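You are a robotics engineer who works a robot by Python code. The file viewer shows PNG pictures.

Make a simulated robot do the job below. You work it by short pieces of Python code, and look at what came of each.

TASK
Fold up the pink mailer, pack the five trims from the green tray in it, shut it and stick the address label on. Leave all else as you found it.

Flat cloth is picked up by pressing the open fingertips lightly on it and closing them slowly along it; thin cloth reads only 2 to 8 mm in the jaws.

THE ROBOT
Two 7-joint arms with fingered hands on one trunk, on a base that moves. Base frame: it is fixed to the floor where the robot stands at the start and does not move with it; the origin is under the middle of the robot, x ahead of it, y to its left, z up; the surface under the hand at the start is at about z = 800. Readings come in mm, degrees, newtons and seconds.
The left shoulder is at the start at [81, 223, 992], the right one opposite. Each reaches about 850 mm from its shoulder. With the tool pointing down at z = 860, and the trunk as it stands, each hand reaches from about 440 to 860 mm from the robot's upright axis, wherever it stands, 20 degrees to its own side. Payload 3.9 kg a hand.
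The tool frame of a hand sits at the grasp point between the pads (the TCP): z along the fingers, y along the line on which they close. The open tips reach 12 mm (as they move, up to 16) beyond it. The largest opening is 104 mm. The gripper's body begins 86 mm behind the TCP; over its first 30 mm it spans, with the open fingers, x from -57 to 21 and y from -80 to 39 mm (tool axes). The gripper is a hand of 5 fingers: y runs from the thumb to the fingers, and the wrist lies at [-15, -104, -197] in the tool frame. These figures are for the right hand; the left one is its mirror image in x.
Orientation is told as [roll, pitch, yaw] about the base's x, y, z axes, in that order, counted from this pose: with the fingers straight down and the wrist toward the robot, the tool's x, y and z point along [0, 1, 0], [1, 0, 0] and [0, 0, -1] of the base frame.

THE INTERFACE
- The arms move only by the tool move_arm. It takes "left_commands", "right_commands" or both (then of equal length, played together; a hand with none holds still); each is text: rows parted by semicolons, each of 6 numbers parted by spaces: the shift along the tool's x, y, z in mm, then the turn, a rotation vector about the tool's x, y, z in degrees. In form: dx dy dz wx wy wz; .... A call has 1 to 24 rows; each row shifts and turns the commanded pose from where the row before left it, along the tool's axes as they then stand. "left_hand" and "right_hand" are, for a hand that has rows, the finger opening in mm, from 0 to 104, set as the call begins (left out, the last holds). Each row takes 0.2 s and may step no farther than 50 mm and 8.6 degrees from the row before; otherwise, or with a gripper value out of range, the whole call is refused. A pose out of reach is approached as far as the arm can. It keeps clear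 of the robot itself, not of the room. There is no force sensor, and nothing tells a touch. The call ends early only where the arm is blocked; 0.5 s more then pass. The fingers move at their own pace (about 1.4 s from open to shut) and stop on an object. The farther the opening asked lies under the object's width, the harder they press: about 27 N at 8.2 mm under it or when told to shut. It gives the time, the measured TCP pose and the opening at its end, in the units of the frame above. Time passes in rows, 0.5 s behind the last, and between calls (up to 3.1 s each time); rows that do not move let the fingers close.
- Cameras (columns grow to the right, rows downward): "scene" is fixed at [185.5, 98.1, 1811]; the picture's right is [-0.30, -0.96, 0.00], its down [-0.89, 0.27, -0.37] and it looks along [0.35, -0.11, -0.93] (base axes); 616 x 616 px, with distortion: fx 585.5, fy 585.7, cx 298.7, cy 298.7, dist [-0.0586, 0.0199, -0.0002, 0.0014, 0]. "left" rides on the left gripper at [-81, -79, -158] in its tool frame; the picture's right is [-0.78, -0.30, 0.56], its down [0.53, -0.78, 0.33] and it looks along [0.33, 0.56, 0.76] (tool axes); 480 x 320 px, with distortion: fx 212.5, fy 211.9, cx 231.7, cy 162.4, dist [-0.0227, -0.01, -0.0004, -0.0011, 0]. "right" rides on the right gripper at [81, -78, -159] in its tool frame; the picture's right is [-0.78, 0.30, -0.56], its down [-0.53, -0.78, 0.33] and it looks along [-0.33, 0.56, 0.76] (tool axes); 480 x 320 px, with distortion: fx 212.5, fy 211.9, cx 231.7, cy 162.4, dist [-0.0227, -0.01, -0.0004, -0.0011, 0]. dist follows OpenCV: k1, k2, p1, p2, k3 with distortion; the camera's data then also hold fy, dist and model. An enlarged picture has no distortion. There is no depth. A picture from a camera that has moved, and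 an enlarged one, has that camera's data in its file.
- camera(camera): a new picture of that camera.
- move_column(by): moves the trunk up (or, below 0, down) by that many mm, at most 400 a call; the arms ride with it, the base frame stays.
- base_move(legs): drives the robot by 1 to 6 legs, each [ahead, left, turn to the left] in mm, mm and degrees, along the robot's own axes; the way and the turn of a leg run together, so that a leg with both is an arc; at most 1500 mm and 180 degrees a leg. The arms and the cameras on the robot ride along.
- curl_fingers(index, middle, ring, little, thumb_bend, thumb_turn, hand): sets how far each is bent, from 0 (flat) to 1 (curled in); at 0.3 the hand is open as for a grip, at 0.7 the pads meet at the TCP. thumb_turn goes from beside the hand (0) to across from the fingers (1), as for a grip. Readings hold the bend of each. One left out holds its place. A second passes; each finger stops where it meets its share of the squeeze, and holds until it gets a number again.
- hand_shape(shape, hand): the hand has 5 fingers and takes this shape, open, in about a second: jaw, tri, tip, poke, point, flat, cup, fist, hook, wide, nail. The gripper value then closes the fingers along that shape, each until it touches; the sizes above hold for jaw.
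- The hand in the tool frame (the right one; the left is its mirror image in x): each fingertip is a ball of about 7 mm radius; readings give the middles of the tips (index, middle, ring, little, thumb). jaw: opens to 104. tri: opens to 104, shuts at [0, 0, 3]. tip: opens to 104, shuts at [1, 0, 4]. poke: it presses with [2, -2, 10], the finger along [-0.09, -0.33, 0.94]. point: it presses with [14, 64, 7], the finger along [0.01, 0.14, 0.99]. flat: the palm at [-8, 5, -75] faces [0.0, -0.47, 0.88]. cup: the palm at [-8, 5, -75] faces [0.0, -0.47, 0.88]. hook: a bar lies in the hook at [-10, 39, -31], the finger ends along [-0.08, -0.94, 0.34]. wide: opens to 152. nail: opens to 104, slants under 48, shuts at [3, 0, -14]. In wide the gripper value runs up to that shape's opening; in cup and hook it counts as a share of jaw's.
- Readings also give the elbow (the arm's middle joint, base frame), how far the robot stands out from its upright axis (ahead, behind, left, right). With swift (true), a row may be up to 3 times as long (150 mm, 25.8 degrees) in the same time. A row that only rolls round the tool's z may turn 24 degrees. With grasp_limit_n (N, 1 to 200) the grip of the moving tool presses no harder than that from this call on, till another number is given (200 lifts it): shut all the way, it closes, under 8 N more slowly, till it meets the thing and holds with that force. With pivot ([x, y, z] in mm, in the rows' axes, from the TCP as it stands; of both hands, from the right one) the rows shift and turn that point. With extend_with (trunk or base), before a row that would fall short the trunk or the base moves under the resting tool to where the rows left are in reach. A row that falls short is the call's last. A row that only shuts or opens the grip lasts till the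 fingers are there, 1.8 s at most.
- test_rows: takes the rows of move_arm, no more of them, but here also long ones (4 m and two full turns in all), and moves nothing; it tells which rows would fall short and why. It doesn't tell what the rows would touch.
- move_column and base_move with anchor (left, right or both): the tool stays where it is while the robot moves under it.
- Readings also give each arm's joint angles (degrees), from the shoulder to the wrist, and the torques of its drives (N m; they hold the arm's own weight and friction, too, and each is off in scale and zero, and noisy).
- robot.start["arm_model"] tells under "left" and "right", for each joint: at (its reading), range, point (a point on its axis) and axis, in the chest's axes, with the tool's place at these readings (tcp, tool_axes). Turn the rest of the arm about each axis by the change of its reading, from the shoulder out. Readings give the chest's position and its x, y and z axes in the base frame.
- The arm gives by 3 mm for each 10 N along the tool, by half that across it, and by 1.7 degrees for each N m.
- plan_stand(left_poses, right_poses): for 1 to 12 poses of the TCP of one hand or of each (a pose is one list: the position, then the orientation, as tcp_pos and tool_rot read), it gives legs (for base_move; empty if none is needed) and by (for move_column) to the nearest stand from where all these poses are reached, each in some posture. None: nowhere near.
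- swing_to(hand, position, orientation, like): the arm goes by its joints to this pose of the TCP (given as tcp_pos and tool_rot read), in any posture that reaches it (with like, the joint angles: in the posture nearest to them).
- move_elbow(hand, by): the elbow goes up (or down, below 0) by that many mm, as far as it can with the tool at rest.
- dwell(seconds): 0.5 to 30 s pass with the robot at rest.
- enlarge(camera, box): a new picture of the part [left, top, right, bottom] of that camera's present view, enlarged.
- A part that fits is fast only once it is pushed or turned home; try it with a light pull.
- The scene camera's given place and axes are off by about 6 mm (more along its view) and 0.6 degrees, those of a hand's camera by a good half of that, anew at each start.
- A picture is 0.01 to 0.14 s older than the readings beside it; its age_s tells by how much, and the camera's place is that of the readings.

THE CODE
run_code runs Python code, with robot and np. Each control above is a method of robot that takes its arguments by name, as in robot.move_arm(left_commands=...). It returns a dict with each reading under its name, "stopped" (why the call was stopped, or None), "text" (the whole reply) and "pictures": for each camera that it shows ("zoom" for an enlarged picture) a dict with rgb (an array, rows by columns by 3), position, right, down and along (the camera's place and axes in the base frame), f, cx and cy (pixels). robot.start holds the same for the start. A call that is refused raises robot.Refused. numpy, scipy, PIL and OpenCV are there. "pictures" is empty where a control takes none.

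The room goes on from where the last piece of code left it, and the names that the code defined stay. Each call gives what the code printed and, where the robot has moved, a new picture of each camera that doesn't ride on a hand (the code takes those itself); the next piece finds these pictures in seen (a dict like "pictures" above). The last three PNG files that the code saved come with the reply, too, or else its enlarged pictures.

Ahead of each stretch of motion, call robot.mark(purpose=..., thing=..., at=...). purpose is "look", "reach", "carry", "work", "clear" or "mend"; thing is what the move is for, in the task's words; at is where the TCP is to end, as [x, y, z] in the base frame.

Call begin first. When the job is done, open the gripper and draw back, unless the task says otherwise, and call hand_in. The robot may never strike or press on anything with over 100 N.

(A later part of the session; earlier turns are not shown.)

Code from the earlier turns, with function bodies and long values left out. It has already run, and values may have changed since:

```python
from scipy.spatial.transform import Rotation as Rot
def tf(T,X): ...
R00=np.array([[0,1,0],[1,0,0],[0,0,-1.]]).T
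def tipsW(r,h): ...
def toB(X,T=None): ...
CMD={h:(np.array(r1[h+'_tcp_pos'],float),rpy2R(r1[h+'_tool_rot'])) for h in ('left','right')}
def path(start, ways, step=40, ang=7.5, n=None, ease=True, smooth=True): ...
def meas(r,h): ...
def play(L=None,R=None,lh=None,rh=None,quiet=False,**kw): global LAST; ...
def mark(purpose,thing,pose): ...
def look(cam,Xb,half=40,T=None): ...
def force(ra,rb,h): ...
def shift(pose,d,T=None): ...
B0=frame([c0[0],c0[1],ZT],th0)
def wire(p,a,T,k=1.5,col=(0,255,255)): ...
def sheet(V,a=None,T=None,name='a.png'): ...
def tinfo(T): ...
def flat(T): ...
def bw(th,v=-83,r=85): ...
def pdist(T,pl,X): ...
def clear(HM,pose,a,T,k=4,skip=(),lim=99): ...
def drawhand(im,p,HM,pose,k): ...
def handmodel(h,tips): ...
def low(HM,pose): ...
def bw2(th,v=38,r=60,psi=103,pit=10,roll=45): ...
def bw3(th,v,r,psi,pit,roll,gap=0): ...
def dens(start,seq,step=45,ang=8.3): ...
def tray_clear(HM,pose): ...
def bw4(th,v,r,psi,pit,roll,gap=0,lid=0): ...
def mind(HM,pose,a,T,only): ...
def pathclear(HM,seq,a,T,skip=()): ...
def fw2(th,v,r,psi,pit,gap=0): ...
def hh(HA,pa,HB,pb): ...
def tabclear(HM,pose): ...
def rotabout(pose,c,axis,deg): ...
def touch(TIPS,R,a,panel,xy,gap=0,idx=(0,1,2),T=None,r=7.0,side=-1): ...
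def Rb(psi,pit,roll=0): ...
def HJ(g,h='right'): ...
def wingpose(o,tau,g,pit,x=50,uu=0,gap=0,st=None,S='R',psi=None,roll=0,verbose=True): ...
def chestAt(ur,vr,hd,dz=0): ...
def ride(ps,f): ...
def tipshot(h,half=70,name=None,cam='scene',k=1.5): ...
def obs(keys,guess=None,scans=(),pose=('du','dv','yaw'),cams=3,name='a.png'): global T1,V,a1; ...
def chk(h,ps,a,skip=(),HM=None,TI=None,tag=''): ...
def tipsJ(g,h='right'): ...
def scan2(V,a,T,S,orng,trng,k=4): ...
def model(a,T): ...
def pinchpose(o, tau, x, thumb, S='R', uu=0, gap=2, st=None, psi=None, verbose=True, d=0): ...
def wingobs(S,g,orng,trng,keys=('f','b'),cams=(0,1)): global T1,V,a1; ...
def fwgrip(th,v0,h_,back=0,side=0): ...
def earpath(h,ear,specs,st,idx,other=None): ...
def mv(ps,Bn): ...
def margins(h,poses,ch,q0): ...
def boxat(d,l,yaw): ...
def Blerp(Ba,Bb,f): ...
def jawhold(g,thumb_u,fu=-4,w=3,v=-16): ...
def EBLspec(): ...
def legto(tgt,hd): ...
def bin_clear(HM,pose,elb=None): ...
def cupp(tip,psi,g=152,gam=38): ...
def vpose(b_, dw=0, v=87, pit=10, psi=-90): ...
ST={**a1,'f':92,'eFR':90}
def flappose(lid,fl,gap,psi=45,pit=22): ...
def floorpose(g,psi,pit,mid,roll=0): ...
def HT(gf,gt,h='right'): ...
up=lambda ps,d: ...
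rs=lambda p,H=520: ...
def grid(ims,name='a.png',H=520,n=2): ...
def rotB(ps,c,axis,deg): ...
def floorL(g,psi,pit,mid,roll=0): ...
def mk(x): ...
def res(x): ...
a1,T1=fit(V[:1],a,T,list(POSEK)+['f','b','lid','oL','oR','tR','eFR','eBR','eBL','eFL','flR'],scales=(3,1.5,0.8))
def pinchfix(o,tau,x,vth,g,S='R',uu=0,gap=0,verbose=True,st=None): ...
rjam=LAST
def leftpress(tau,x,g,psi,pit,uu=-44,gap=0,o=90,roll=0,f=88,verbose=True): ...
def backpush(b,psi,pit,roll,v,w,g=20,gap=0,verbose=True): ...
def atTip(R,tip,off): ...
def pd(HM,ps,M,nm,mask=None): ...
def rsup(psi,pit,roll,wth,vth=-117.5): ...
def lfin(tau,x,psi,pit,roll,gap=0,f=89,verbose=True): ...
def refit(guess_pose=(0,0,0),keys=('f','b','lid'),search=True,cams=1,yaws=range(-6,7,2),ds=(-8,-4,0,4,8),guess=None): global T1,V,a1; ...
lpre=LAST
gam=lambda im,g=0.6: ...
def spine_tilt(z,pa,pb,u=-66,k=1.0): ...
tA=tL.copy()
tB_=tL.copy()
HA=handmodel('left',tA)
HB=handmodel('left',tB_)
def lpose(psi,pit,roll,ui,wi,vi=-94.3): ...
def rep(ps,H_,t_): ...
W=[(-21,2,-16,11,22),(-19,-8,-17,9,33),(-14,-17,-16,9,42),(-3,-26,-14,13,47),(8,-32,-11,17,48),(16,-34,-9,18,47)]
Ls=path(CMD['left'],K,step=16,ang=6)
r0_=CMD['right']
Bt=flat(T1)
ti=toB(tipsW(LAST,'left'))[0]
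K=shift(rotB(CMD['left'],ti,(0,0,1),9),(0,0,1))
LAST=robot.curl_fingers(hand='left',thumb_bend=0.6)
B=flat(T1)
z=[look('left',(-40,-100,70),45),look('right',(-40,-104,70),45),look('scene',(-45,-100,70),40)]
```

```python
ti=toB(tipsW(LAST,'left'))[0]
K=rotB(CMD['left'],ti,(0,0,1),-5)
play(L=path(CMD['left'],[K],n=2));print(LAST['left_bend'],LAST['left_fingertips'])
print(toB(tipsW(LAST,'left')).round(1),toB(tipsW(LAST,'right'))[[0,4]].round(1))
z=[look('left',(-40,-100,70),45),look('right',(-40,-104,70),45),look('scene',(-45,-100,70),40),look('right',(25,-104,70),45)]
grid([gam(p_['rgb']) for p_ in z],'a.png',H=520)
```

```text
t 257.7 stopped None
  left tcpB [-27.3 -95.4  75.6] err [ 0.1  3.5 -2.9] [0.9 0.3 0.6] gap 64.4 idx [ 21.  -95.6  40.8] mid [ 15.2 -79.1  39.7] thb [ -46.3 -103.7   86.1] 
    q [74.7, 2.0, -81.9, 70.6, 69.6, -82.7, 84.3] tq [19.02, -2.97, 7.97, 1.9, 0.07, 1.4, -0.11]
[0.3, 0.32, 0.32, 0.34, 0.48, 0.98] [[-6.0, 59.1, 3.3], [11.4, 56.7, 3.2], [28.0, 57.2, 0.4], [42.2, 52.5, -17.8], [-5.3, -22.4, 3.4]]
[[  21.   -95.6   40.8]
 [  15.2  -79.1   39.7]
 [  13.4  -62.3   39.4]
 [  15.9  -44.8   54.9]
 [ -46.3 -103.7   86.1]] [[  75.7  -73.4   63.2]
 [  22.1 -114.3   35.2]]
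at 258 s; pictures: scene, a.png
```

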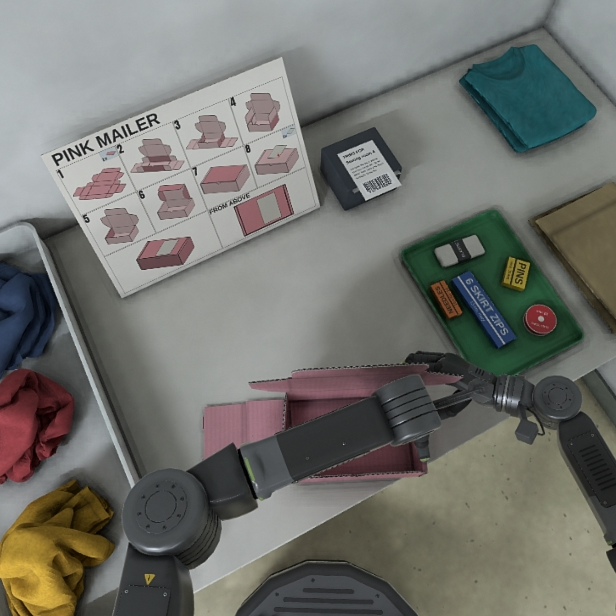

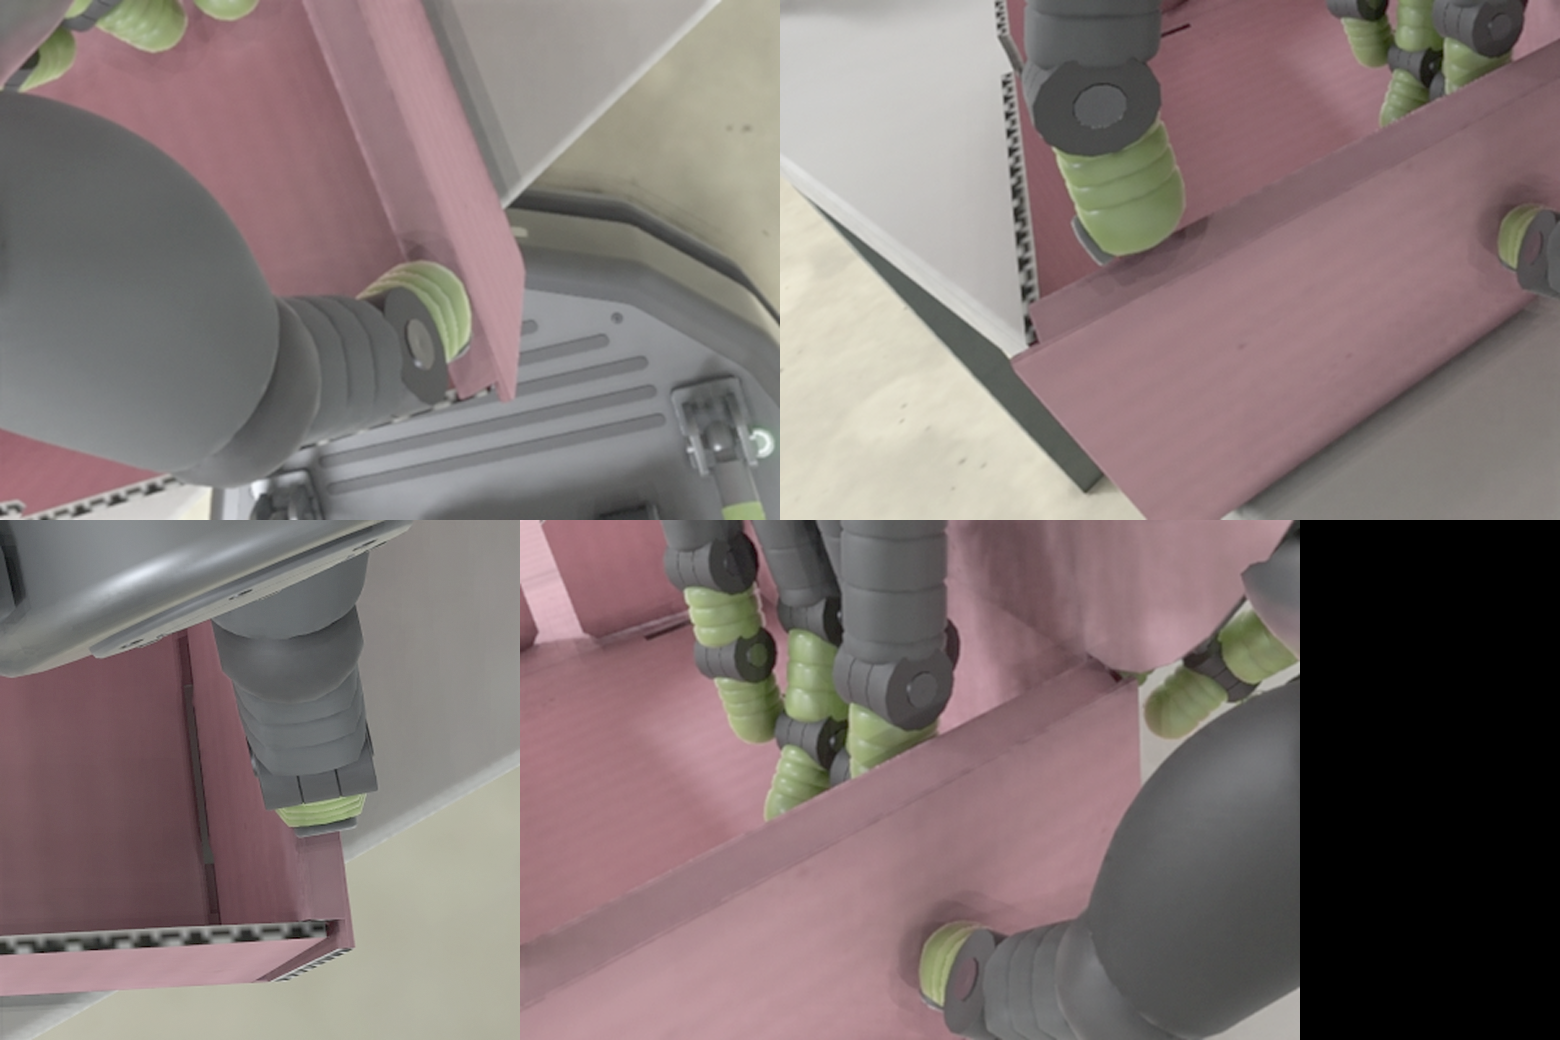

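```python
lpre2=LAST
K=shift(CMD['left'],(0,0,-16))
mark('work','top of the right inner wall',K)
play(L=path(CMD['left'],[K],n=4));print(force(lpre2,LAST,'left'),LAST['left_bend'],LAST['left_fingertips'])
print(toB(tipsW(LAST,'left')).round(1),toB(tipsW(LAST,'right'))[[0,4]].round(1))
z=[look('left',(-50,-100,70),30),look('right',(-45,-104,70),35),look('scene',(-45,-100,50),40),look('right',(55,-104,70),25)]
grid([gam(p_['rgb']) for p_ in z],'a.png',H=520)
```

```text
t 259.1 stopped None
  left tcpB [-23.5 -95.3  66.2] err [3.8 3.5 3.7] [0.3 0.1 0.9] gap 66.3 idx [ 22.  -97.2  33. ] mid [ 19.  -79.2  30.4] thb [ -43.7 -104.1   78.3] 
    q [73.8, 1.8, -82.0, 69.5, 68.8, -81.5, 83.6] tq [11.43, -4.42, 3.54, 0.95, 0.03, 1.18, -0.18]
[ 1.4  3.4 16. ] [0.32, 0.32, 0.32, 0.34, 0.52, 0.97] [[-7.0, 55.8, 4.0], [11.4, 56.7, 3.2], [28.0, 57.2, 0.4], [43.0, 53.3, -16.6], [-5.7, -24.3, 2.7]]
[[  22.   -97.2   33. ]
 [  19.   -79.2   30.4]
 [  17.1  -62.4   29.9]
 [  19.3  -44.2   43.7]
 [ -43.7 -104.1   78.3]] [[  75.3  -74.9   61.1]
 [  21.7 -115.8   33.4]]
at 259 s; pictures: scene, a.png
```

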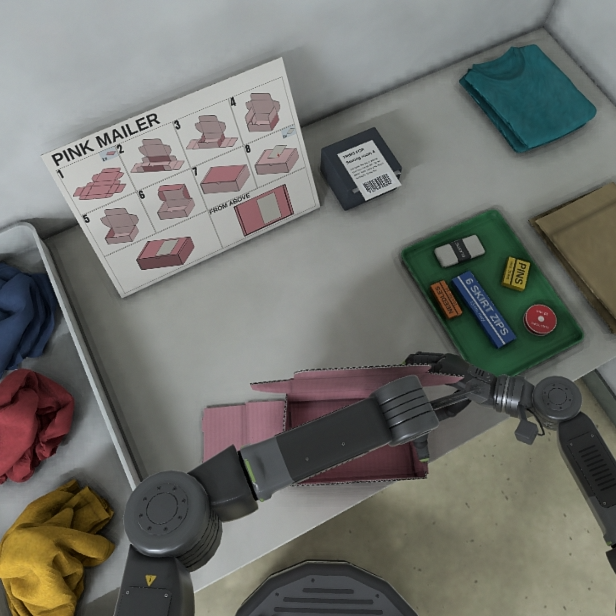

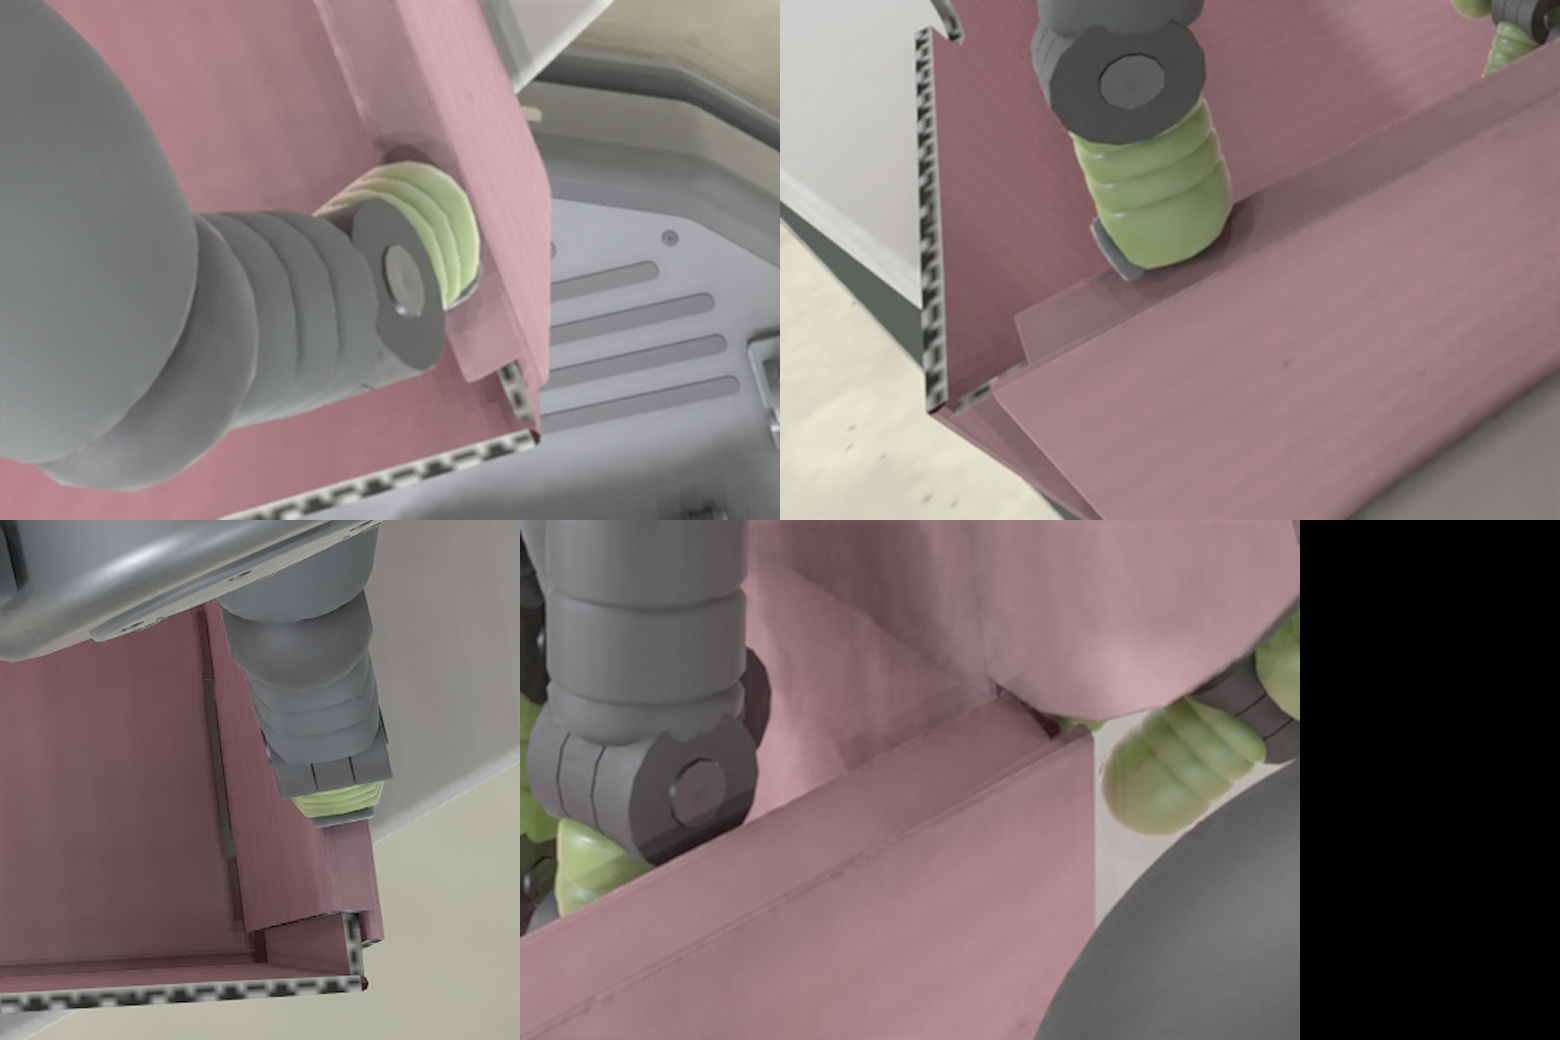

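```python
z1=look('right',(-66,-104,68),13);z2=look('left',(-66,-104,68),12);z3=look('right',(64,-104,68),13);z4=look('scene',(-66,-102,60),20)
grid([gam(z_['rgb'],0.75) for z_ in (z1,z2,z3,z4)],'a.png',H=520)
for z_ in (z1,z2): print(toB(z_['position']).round(),z_['rgb'].shape)
```

```text
[ -29. -222.  181.] (320, 480, 3)
[  13. -144.  251.] (320, 480, 3)
at 259 s; pictures: a.png
```

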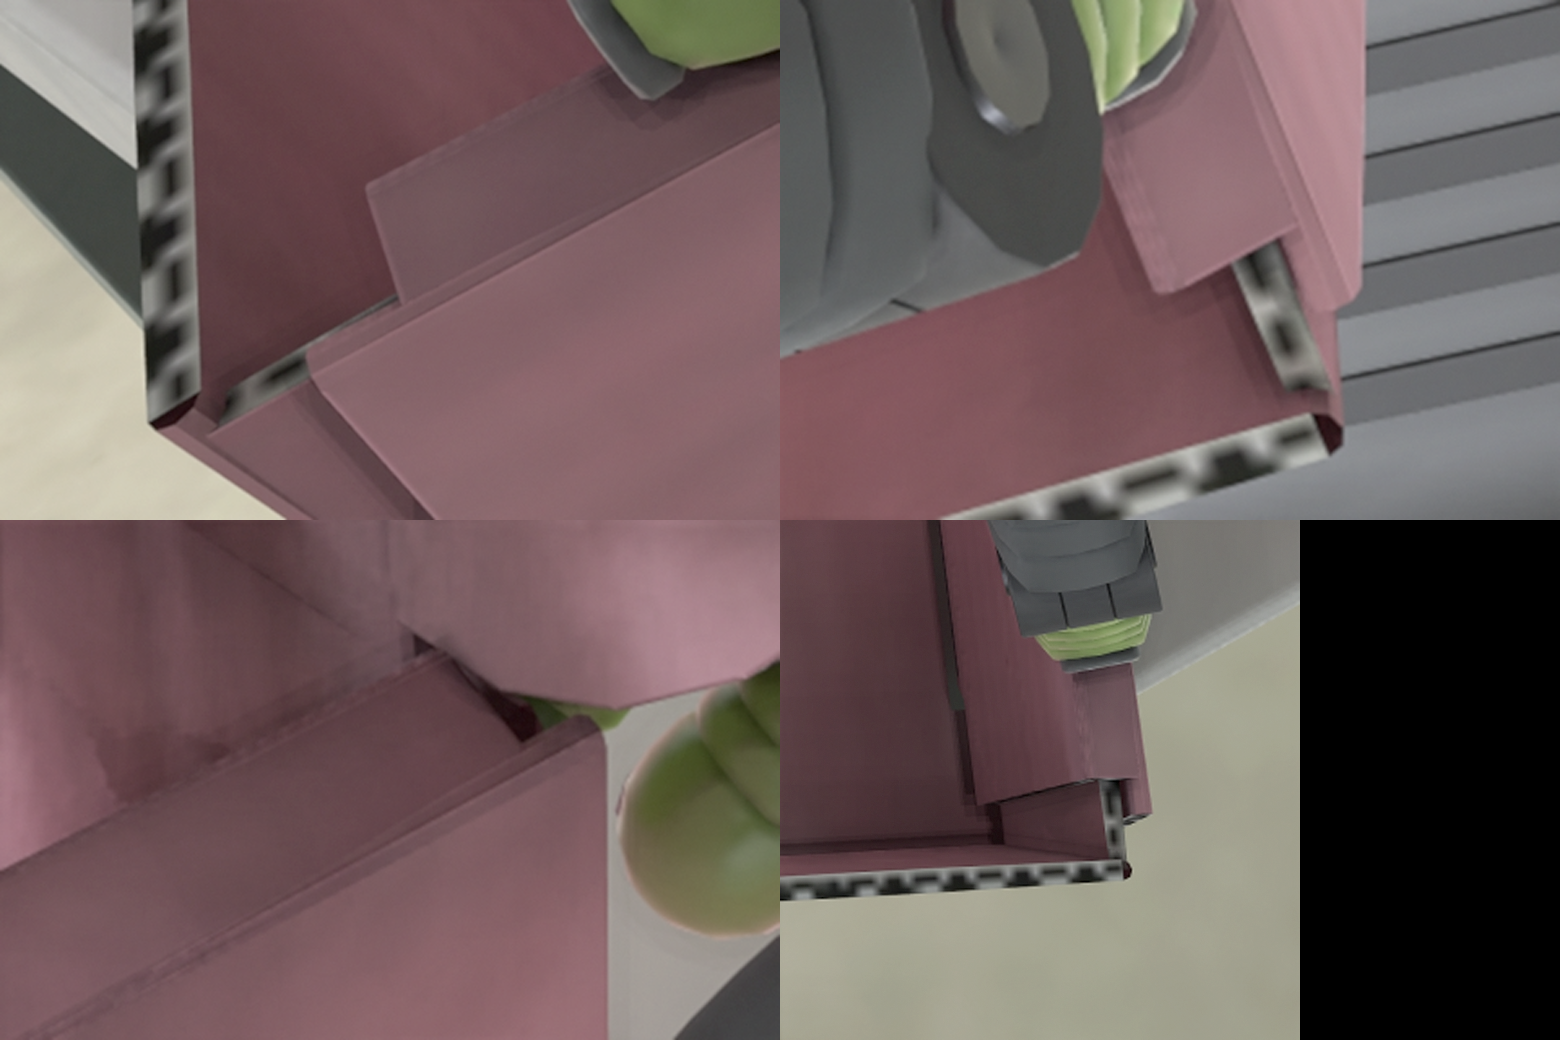

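```python
k=520/320
print(spine_tilt(z1,(402,303),(368,190),k=k));print(spine_tilt(z2,(515,228),(382,292),k=k));print(spine_tilt(z3,(522,222),(447,130),u=66,k=k))
print('front wall top',spine_tilt(z1,(175,405),(162,0),u=-79,k=k))
```

```text
([[-66.0, -108.4, 69.0], [-66.0, -102.4, 71.9]], array([0. , 6. , 2.9]), np.float64(26.1))
([[-66.0, -110.0, 68.2], [-66.0, -103.5, 70.9]], array([0. , 6.4, 2.7]), np.float64(22.6))
([[66.0, -111.6, 74.3], [66.0, -106.0, 76.9]], array([0. , 5.6, 2.6]), np.float64(24.8))
front wall top ([[-79.0, -100.1, 62.0], [-79.0, -67.4, 62.8]], array([ 0. , 32.7,  0.8]), np.float64(1.4))
at 259 s; pictures: none, as the robot has not moved
```

```python
K=shift(CMD['left'],(-3,0,-13))
mark('work','top of the right inner wall',K)
play(L=path(CMD['left'],[K],n=4));print(force(lpre2,LAST,'left'),LAST['left_bend'],LAST['left_fingertips'])
print(toB(tipsW(LAST,'left')).round(1),toB(tipsW(LAST,'right'))[[0,4]].round(1))
z1=look('right',(-60,-104,68),17);z2=look('left',(-60,-104,68),16);z3=look('right',(64,-104,68),13);z4=look('scene',(-60,-102,60),20)
grid([gam(z_['rgb'],0.75) for z_ in (z1,z2,z3,z4)],'a.png',H=520)
```

```text
t 260.3 stopped None
  left tcpB [-23.8 -97.2  62.7] err [ 6.6  1.7 13.2] [-0.1  0.6  1. ] gap 69.7 idx [ 21.3 -97.7  28.7] mid [ 18.5 -81.2  26.5] thb [ -46.7 -106.4   77. ] 
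    q [73.1, 1.6, -81.7, 68.5, 68.8, -80.8, 82.9] tq [2.91, -5.5, -1.08, 1.69, 0.5, 0.73, -0.4]
[ 6.   6.3 31. ] [0.32, 0.32, 0.32, 0.33, 0.54, 0.97] [[-5.4, 56.1, 4.2], [11.4, 56.7, 3.2], [28.0, 57.2, 0.4], [42.8, 54.2, -18.0], [-5.9, -27.8, 2.7]]
[[  21.3  -97.7   28.7]
 [  18.5  -81.2   26.5]
 [  16.6  -64.5   25.9]
 [  20.4  -45.8   40.2]
 [ -46.7 -106.4   77. ]] [[  74.5  -75.3   61.6]
 [  22.2 -116.9   34.2]]
at 260 s; pictures: scene, a.png
```

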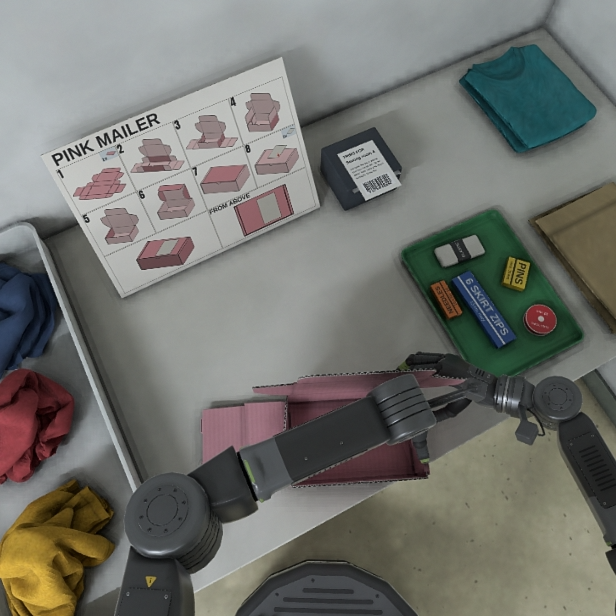

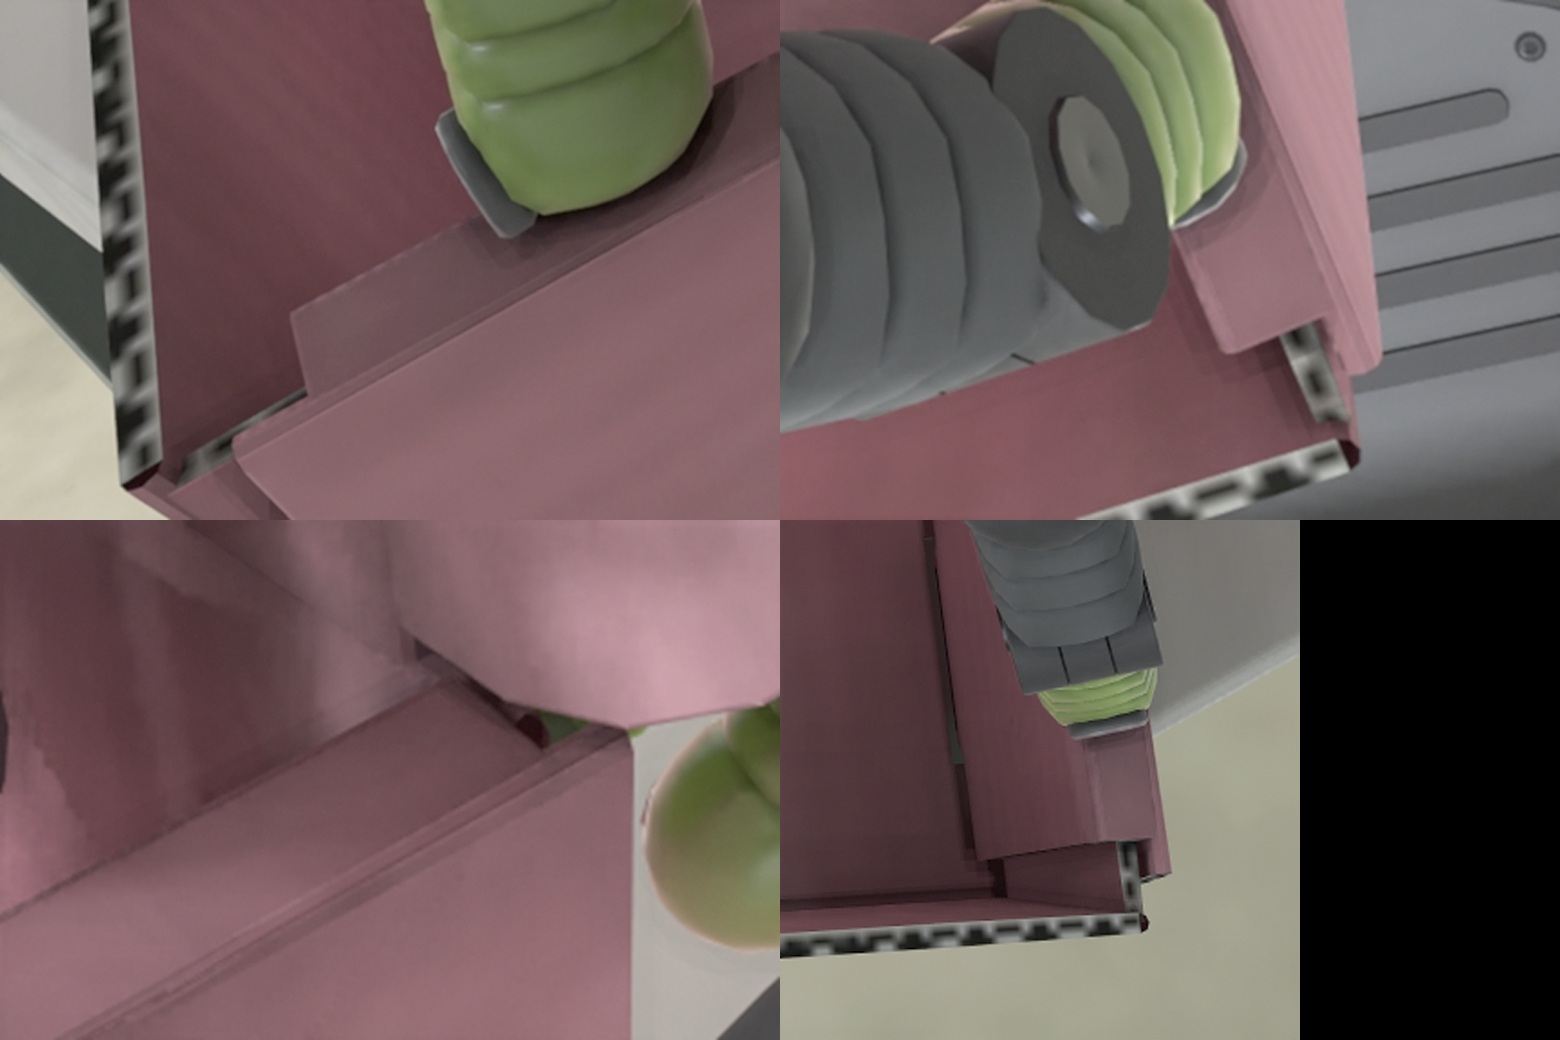

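```python
print(spine_tilt(z1,(310,397),(293,317),k=k));print(spine_tilt(z2,(548,318),(449,352),k=k));print(spine_tilt(z3,(545,228),(460,152),u=66,k=k))
z5=look('scene',(-38,-100,2),16);z6=look('scene',(-38,-100,2),50)
grid([gam(z5['rgb'],0.5),gam(z6['rgb'],0.6)],'a.png',H=700);print(toB(z5['position']))
```

```text
([[-66.0, -113.6, 69.6], [-66.0, -107.7, 71.1]], array([0. , 5.9, 1.5]), np.float64(14.0))
([[-66.0, -111.7, 68.5], [-66.0, -105.2, 69.2]], array([0. , 6.5, 0.8]), np.float64(6.7))
([[66.0, -112.4, 74.1], [66.0, -106.1, 75.2]], array([0. , 6.3, 1.1]), np.float64(10.3))
[-150.3   89.  1006.6]
at 260 s; pictures: a.png
```

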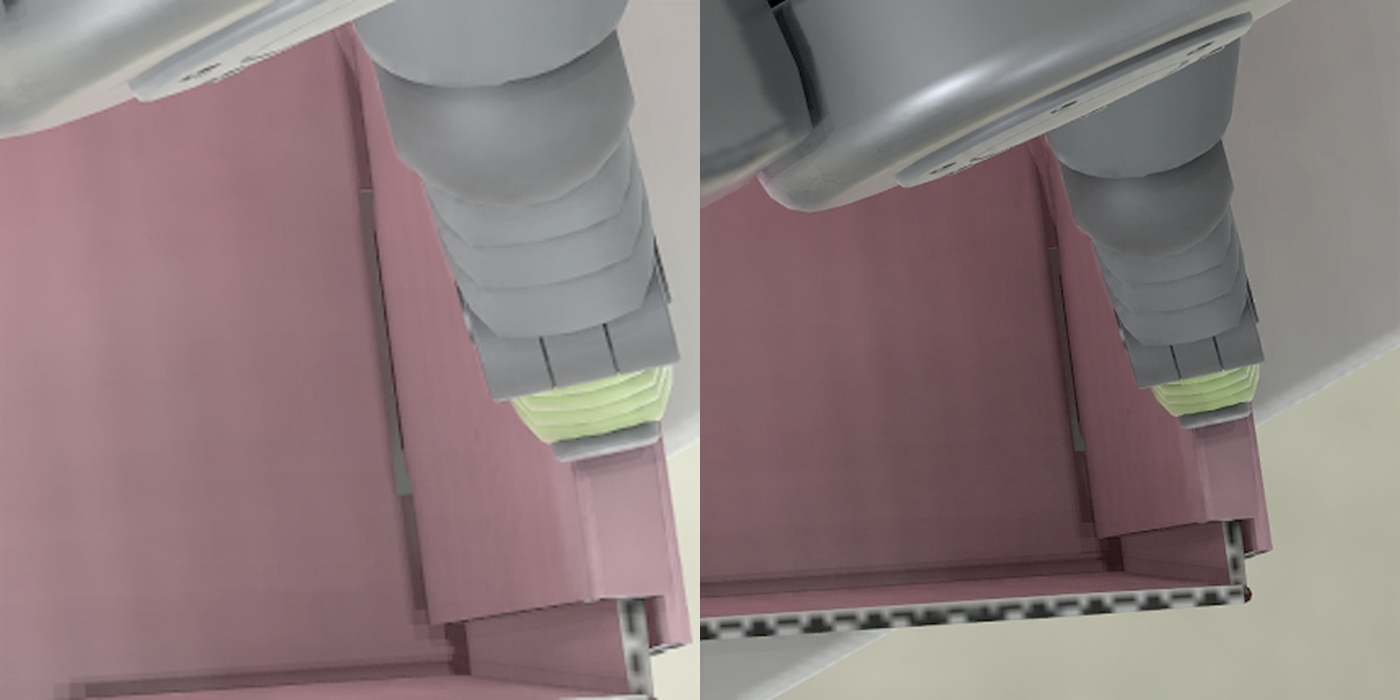

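```python
K=shift(CMD['left'],(-3,1,-12))
mark('work','top of the right inner wall',K)
play(L=path(CMD['left'],[K],n=4));print(force(lpre2,LAST,'left'),LAST['left_bend'],LAST['left_fingertips']);print(LAST['text'][:60],[k_ for k_ in LAST if k_ not in rjam])
print(toB(tipsW(LAST,'left')).round(1),toB(tipsW(LAST,'right'))[[0,4]].round(1))
z1=look('right',(-60,-104,68),17);z2=look('left',(-60,-104,68),16);z3=look('right',(64,-104,68),13);z4=look('scene',(-50,-102,30),30)
grid([gam(z_['rgb'],0.7) for z_ in (z1,z2,z3,z4)],'a.png',H=520)
```

```text
t 261.7 stopped None
  left tcpB [-23.8 -93.5  53.6] err [ 9.5  4.4 16.1] [-0.5  1.3  1.2] gap 79.7 idx [ 22.9 -94.   18.8] mid [ 18.1 -77.7  16.9] thb [ -53.7 -106.4   72.8] 
    q [72.1, 2.1, -81.7, 68.5, 68.5, -79.9, 82.5] tq [-1.24, -6.76, -3.29, 1.77, 0.36, 0.79, -0.47]
[ 6.8  9.5 39.4] [0.3, 0.32, 0.32, 0.33, 0.51, 0.96] [[-5.7, 57.9, 3.5], [11.4, 56.7, 3.2], [26.6, 57.1, -0.4], [42.8, 54.2, -18.0], [-8.6, -36.6, 3.8]]
time_s: 261.7
left_tcp_pos: [263.4, -112.4, 854.9]
left_tool ["left joints allow a turn about the tool's z of"]
[[  22.9  -94.    18.8]
 [  18.1  -77.7   16.9]
 [  16.8  -62.1   17. ]
 [  19.9  -42.2   30.2]
 [ -53.7 -106.4   72.8]] [[  72.1  -74.4   61.4]
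 [  19.2 -114.6   35.8]]
at 262 s; pictures: scene, a.png
```

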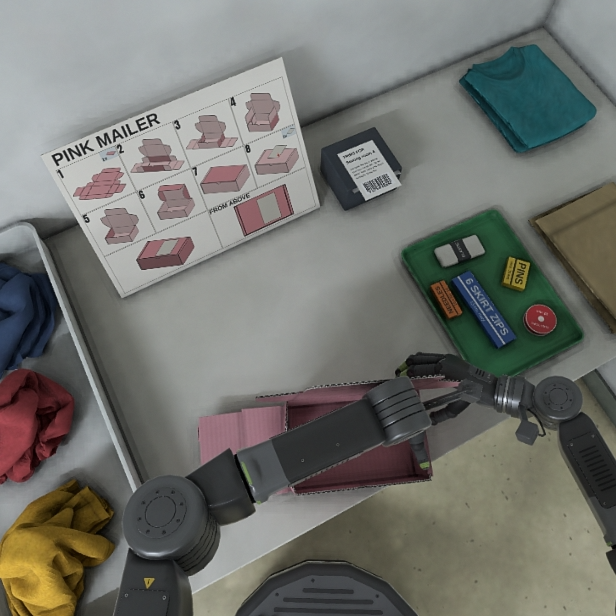

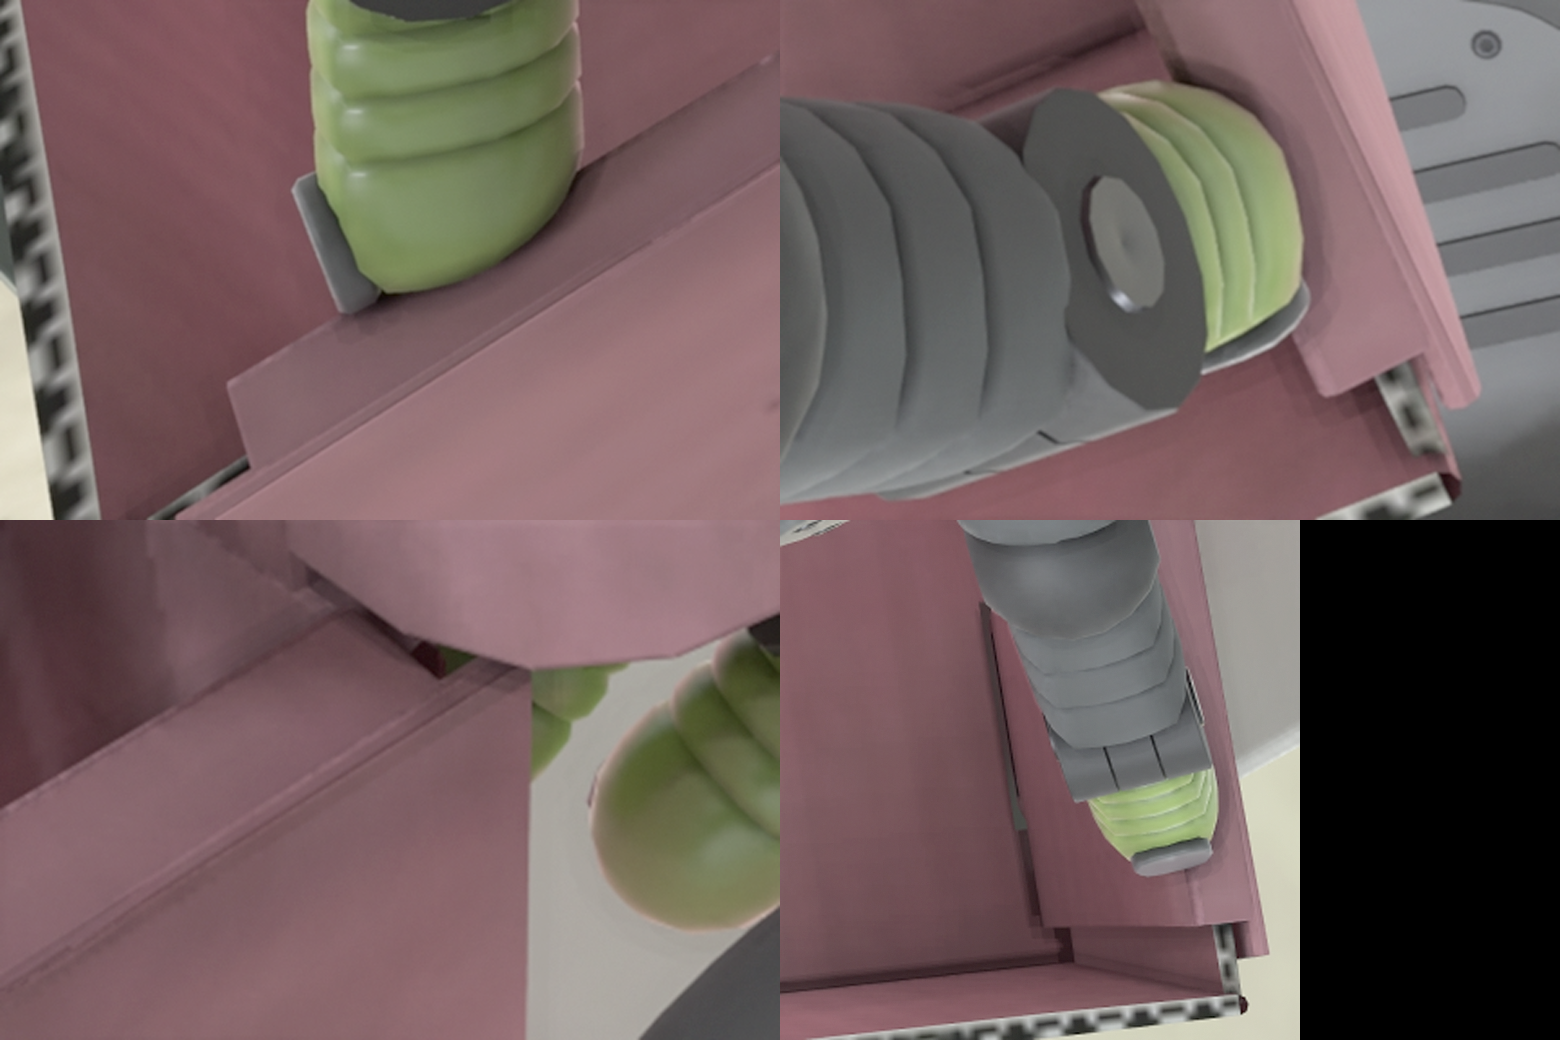

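```python
K=shift(CMD['left'],(6,0,38))
mark('clear','top of the right inner wall',K)
play(L=path(CMD['left'],[K],n=5));print(force(lpre2,LAST,'left'),LAST['left_bend'],LAST['left_fingertips'])
refit(keys=('lid',),search=True,yaws=(-2,0,2,4,6),ds=(-6,-3,0,3),guess=dict(f=86))
B=flat(T1)
print(toB(tipsW(LAST,'left')).round(1),toB(tipsW(LAST,'right'))[[0,4]].round(1))
z1=look('right',(-60,-104,68),17);z2=look('left',(-60,-104,68),16);z3=look('right',(64,-104,68),13);z4=look('scene',(-50,-102,30),30)
grid([gam(z_['rgb'],0.7) for z_ in (z1,z2,z3,z4)],'b.png',H=520)
```

```text
t 263.2 stopped None
  left tcpB [-26.8 -94.1  71.5] err [ 0.6  3.8 -4. ] [1.1 0.4 0.8] gap 73.1 idx [ 24.6 -92.9  36.6] mid [ 15.5 -77.6  35.5] thb [ -48.1 -102.1   84.1] 
    q [74.6, 2.1, -82.4, 70.6, 69.8, -82.3, 84.5] tq [20.28, -4.9, 8.66, 2.88, 0.35, 1.83, -0.19]
[ 0.8  1.9 -2.7] [0.27, 0.32, 0.32, 0.33, 0.56, 0.98] [[-5.6, 61.8, 1.2], [11.4, 56.7, 3.2], [26.6, 57.1, -0.4], [42.8, 54.2, -18.0], [-4.6, -25.5, 2.8]]
{'du': 1.7, 'dv': -1.3, 'yaw': 1.5, 'lid': 12.5} inl 0.49
pose in B [-4.2  1.8  2.2] [0.  0.  5.5]
[[ 19.5 -97.1  36.6]
 [ 12.  -81.   35.5]
 [ 12.3 -65.3  36.1]
 [ 17.4 -46.2  49.9]
 [-53.7 -99.2  84.1]] [[  70.7  -84.4   65.5]
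 [  17.7 -118.7   39.4]]
at 263 s; pictures: scene, a.png, b.png
```

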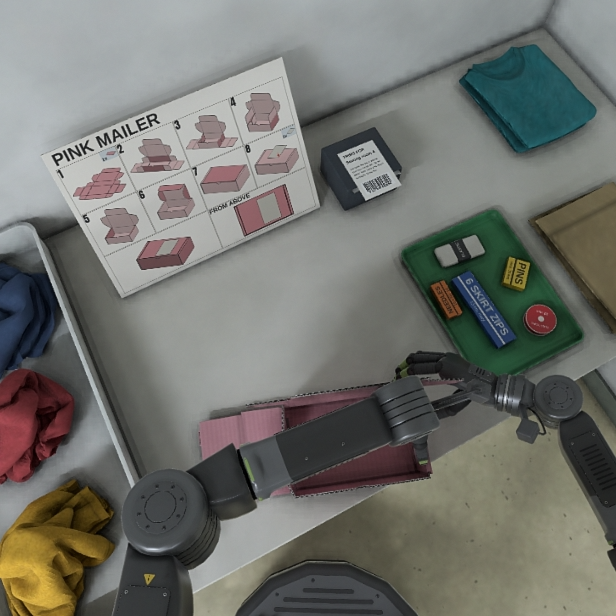

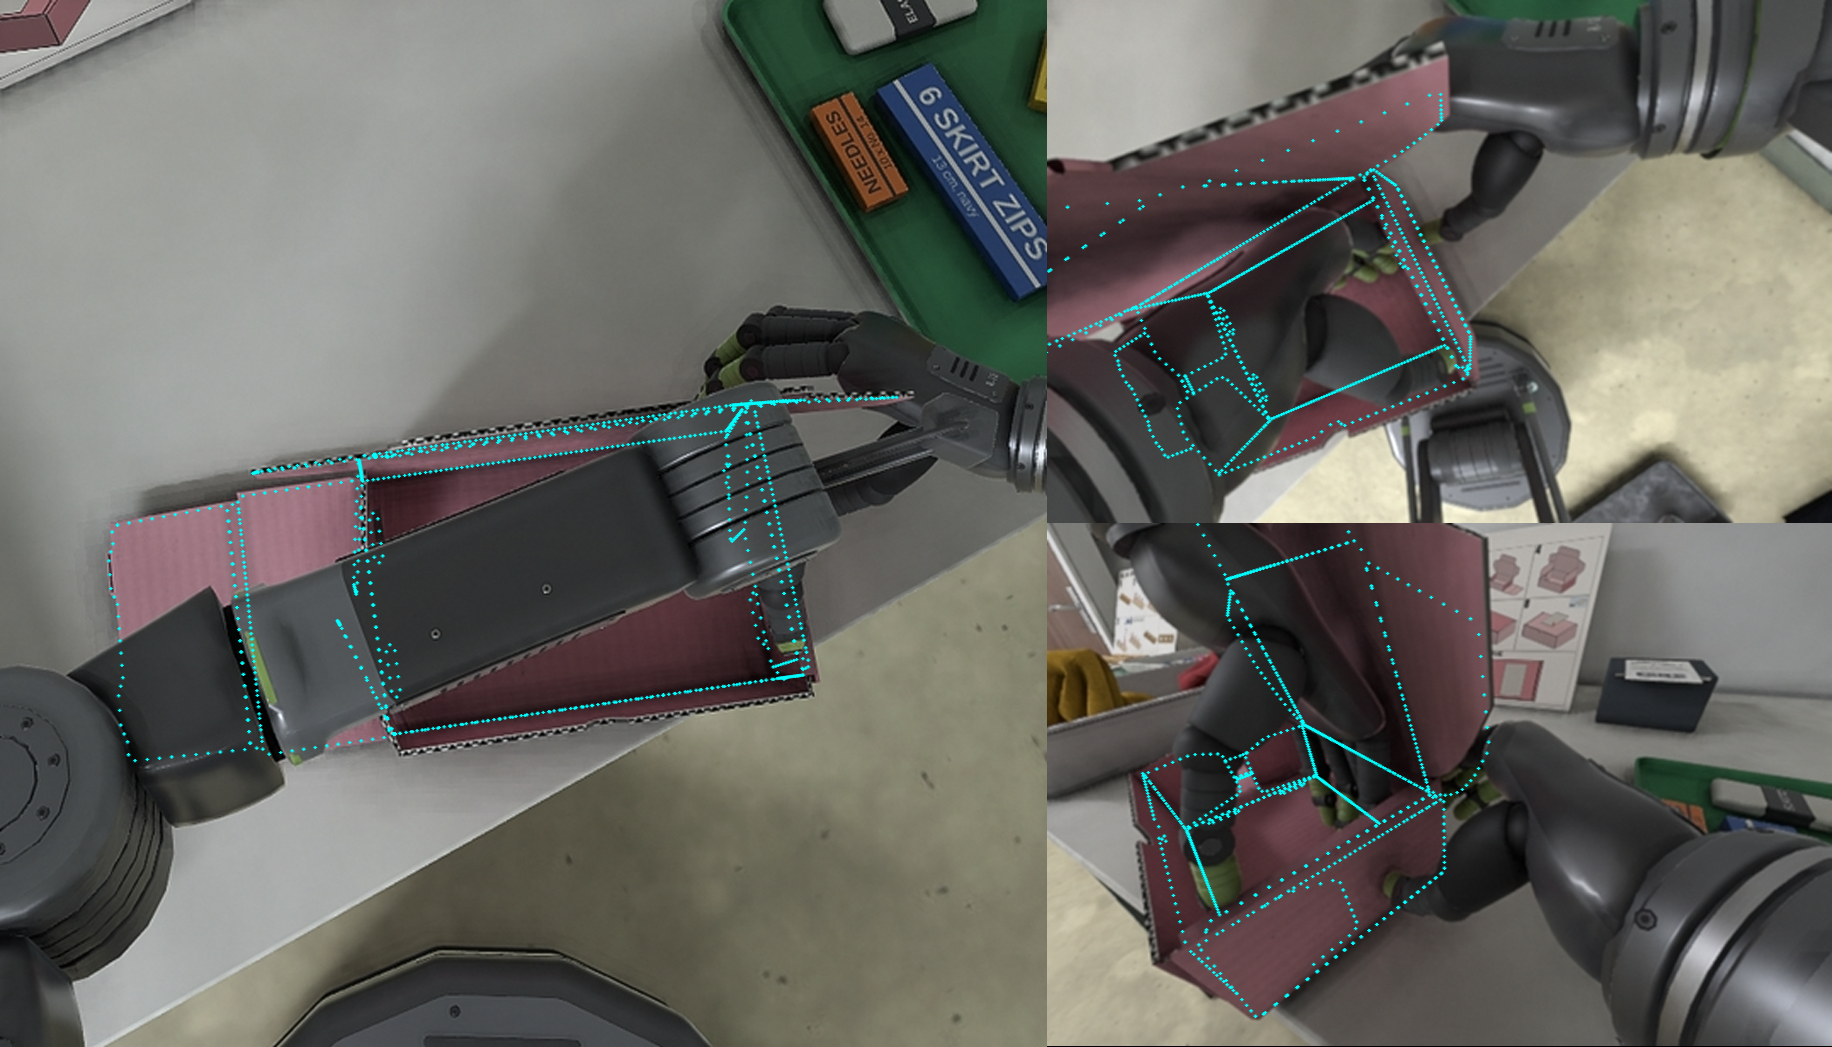

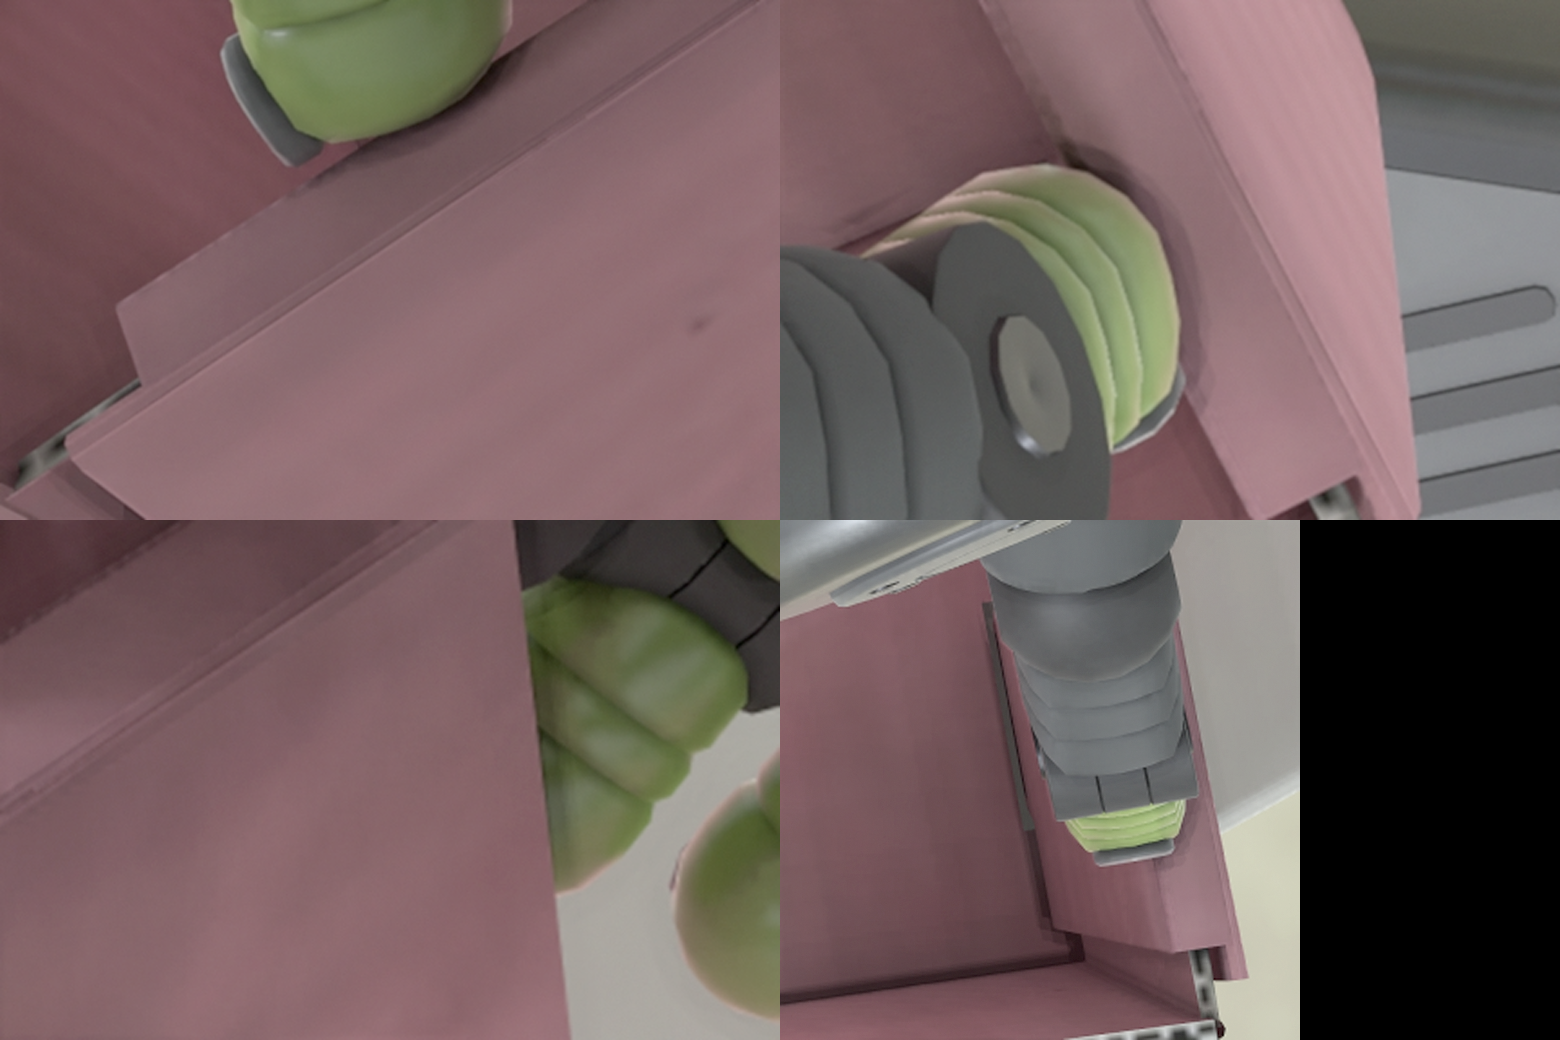

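```python
mark('clear','right wall of the pink mailer',CMD['right'])
play(path(CMD['left'],[shift(CMD['left'],(0,3,-3))],n=3),path(CMD['right'],[shift(CMD['right'],(2,-3,0))],n=3),rh=76)
print(LAST['right_bend'])
ST.update(f=85,b=86,dR=0,lid=4)
refit(keys=('f','b','lid'),search=True,yaws=(-6,-4,-2,0,2,4),ds=(-6,-3,0,3,6))
B=flat(T1)
print(toB(tipsW(LAST,'left')).round(1),toB(tipsW(LAST,'right'))[[0,4]].round(1))
z1=look('right',(-60,-104,68),17);z2=look('left',(-60,-104,68),16);z3=look('right',(64,-104,68),15);z4=look('scene',(-50,-102,30),30)
grid([gam(z_['rgb'],0.7) for z_ in (z1,z2,z3,z4)],'b.png',H=520)
```

```text
t 265.2 stopped None
  left tcpB [-32.4 -93.9  71.7] err [ 0.2  0.2 -0.8] [0.3 0.  0.3] gap 71.0 idx [  17.9 -102.6   38. ] mid [ 11.7 -82.3  36. ] thb [-55.4 -99.2  84.7] 
    q [74.4, 2.6, -82.3, 71.5, 69.4, -81.7, 84.2] tq [17.75, -1.57, 6.84, 0.93, 0.07, 0.4, -0.16]
  right tcpB [  48.  -107.3   48. ] err [ 2.3 -2.6 -0.9] [-0.3 -0.3 -0.2] gap 76.1 idx [ 82.  -81.5  64.2] mid [ 90.6 -90.3  52.7] thb [   8.8 -126.1   31.4] 
    q [48.7, 33.7, -55.1, 59.7, 131.1, -54.2, -44.7] tq [17.94, 2.12, 5.55, 4.93, 1.27, 0.08, 0.09]
[0.41, 0.41, 0.41, 0.41, 0.4, 0.98]
{'du': -0.6, 'dv': -0.5, 'yaw': 0.0, 'f': 86.1, 'b': 73.6, 'lid': 37.9} inl 0.46
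pose in B [-6.7 -6.4  2.2] [ 0.  0. -4.]
[[ 31.2 -94.3  38. ]
 [ 23.6 -74.5  36. ]
 [ 22.9 -58.8  36.4]
 [ 26.7 -39.3  50. ]
 [-42.2 -95.9  84.7]] [[  93.7  -68.7   64.2]
 [  23.8 -118.3   31.4]]
at 265 s; pictures: scene, a.png, b.png
```

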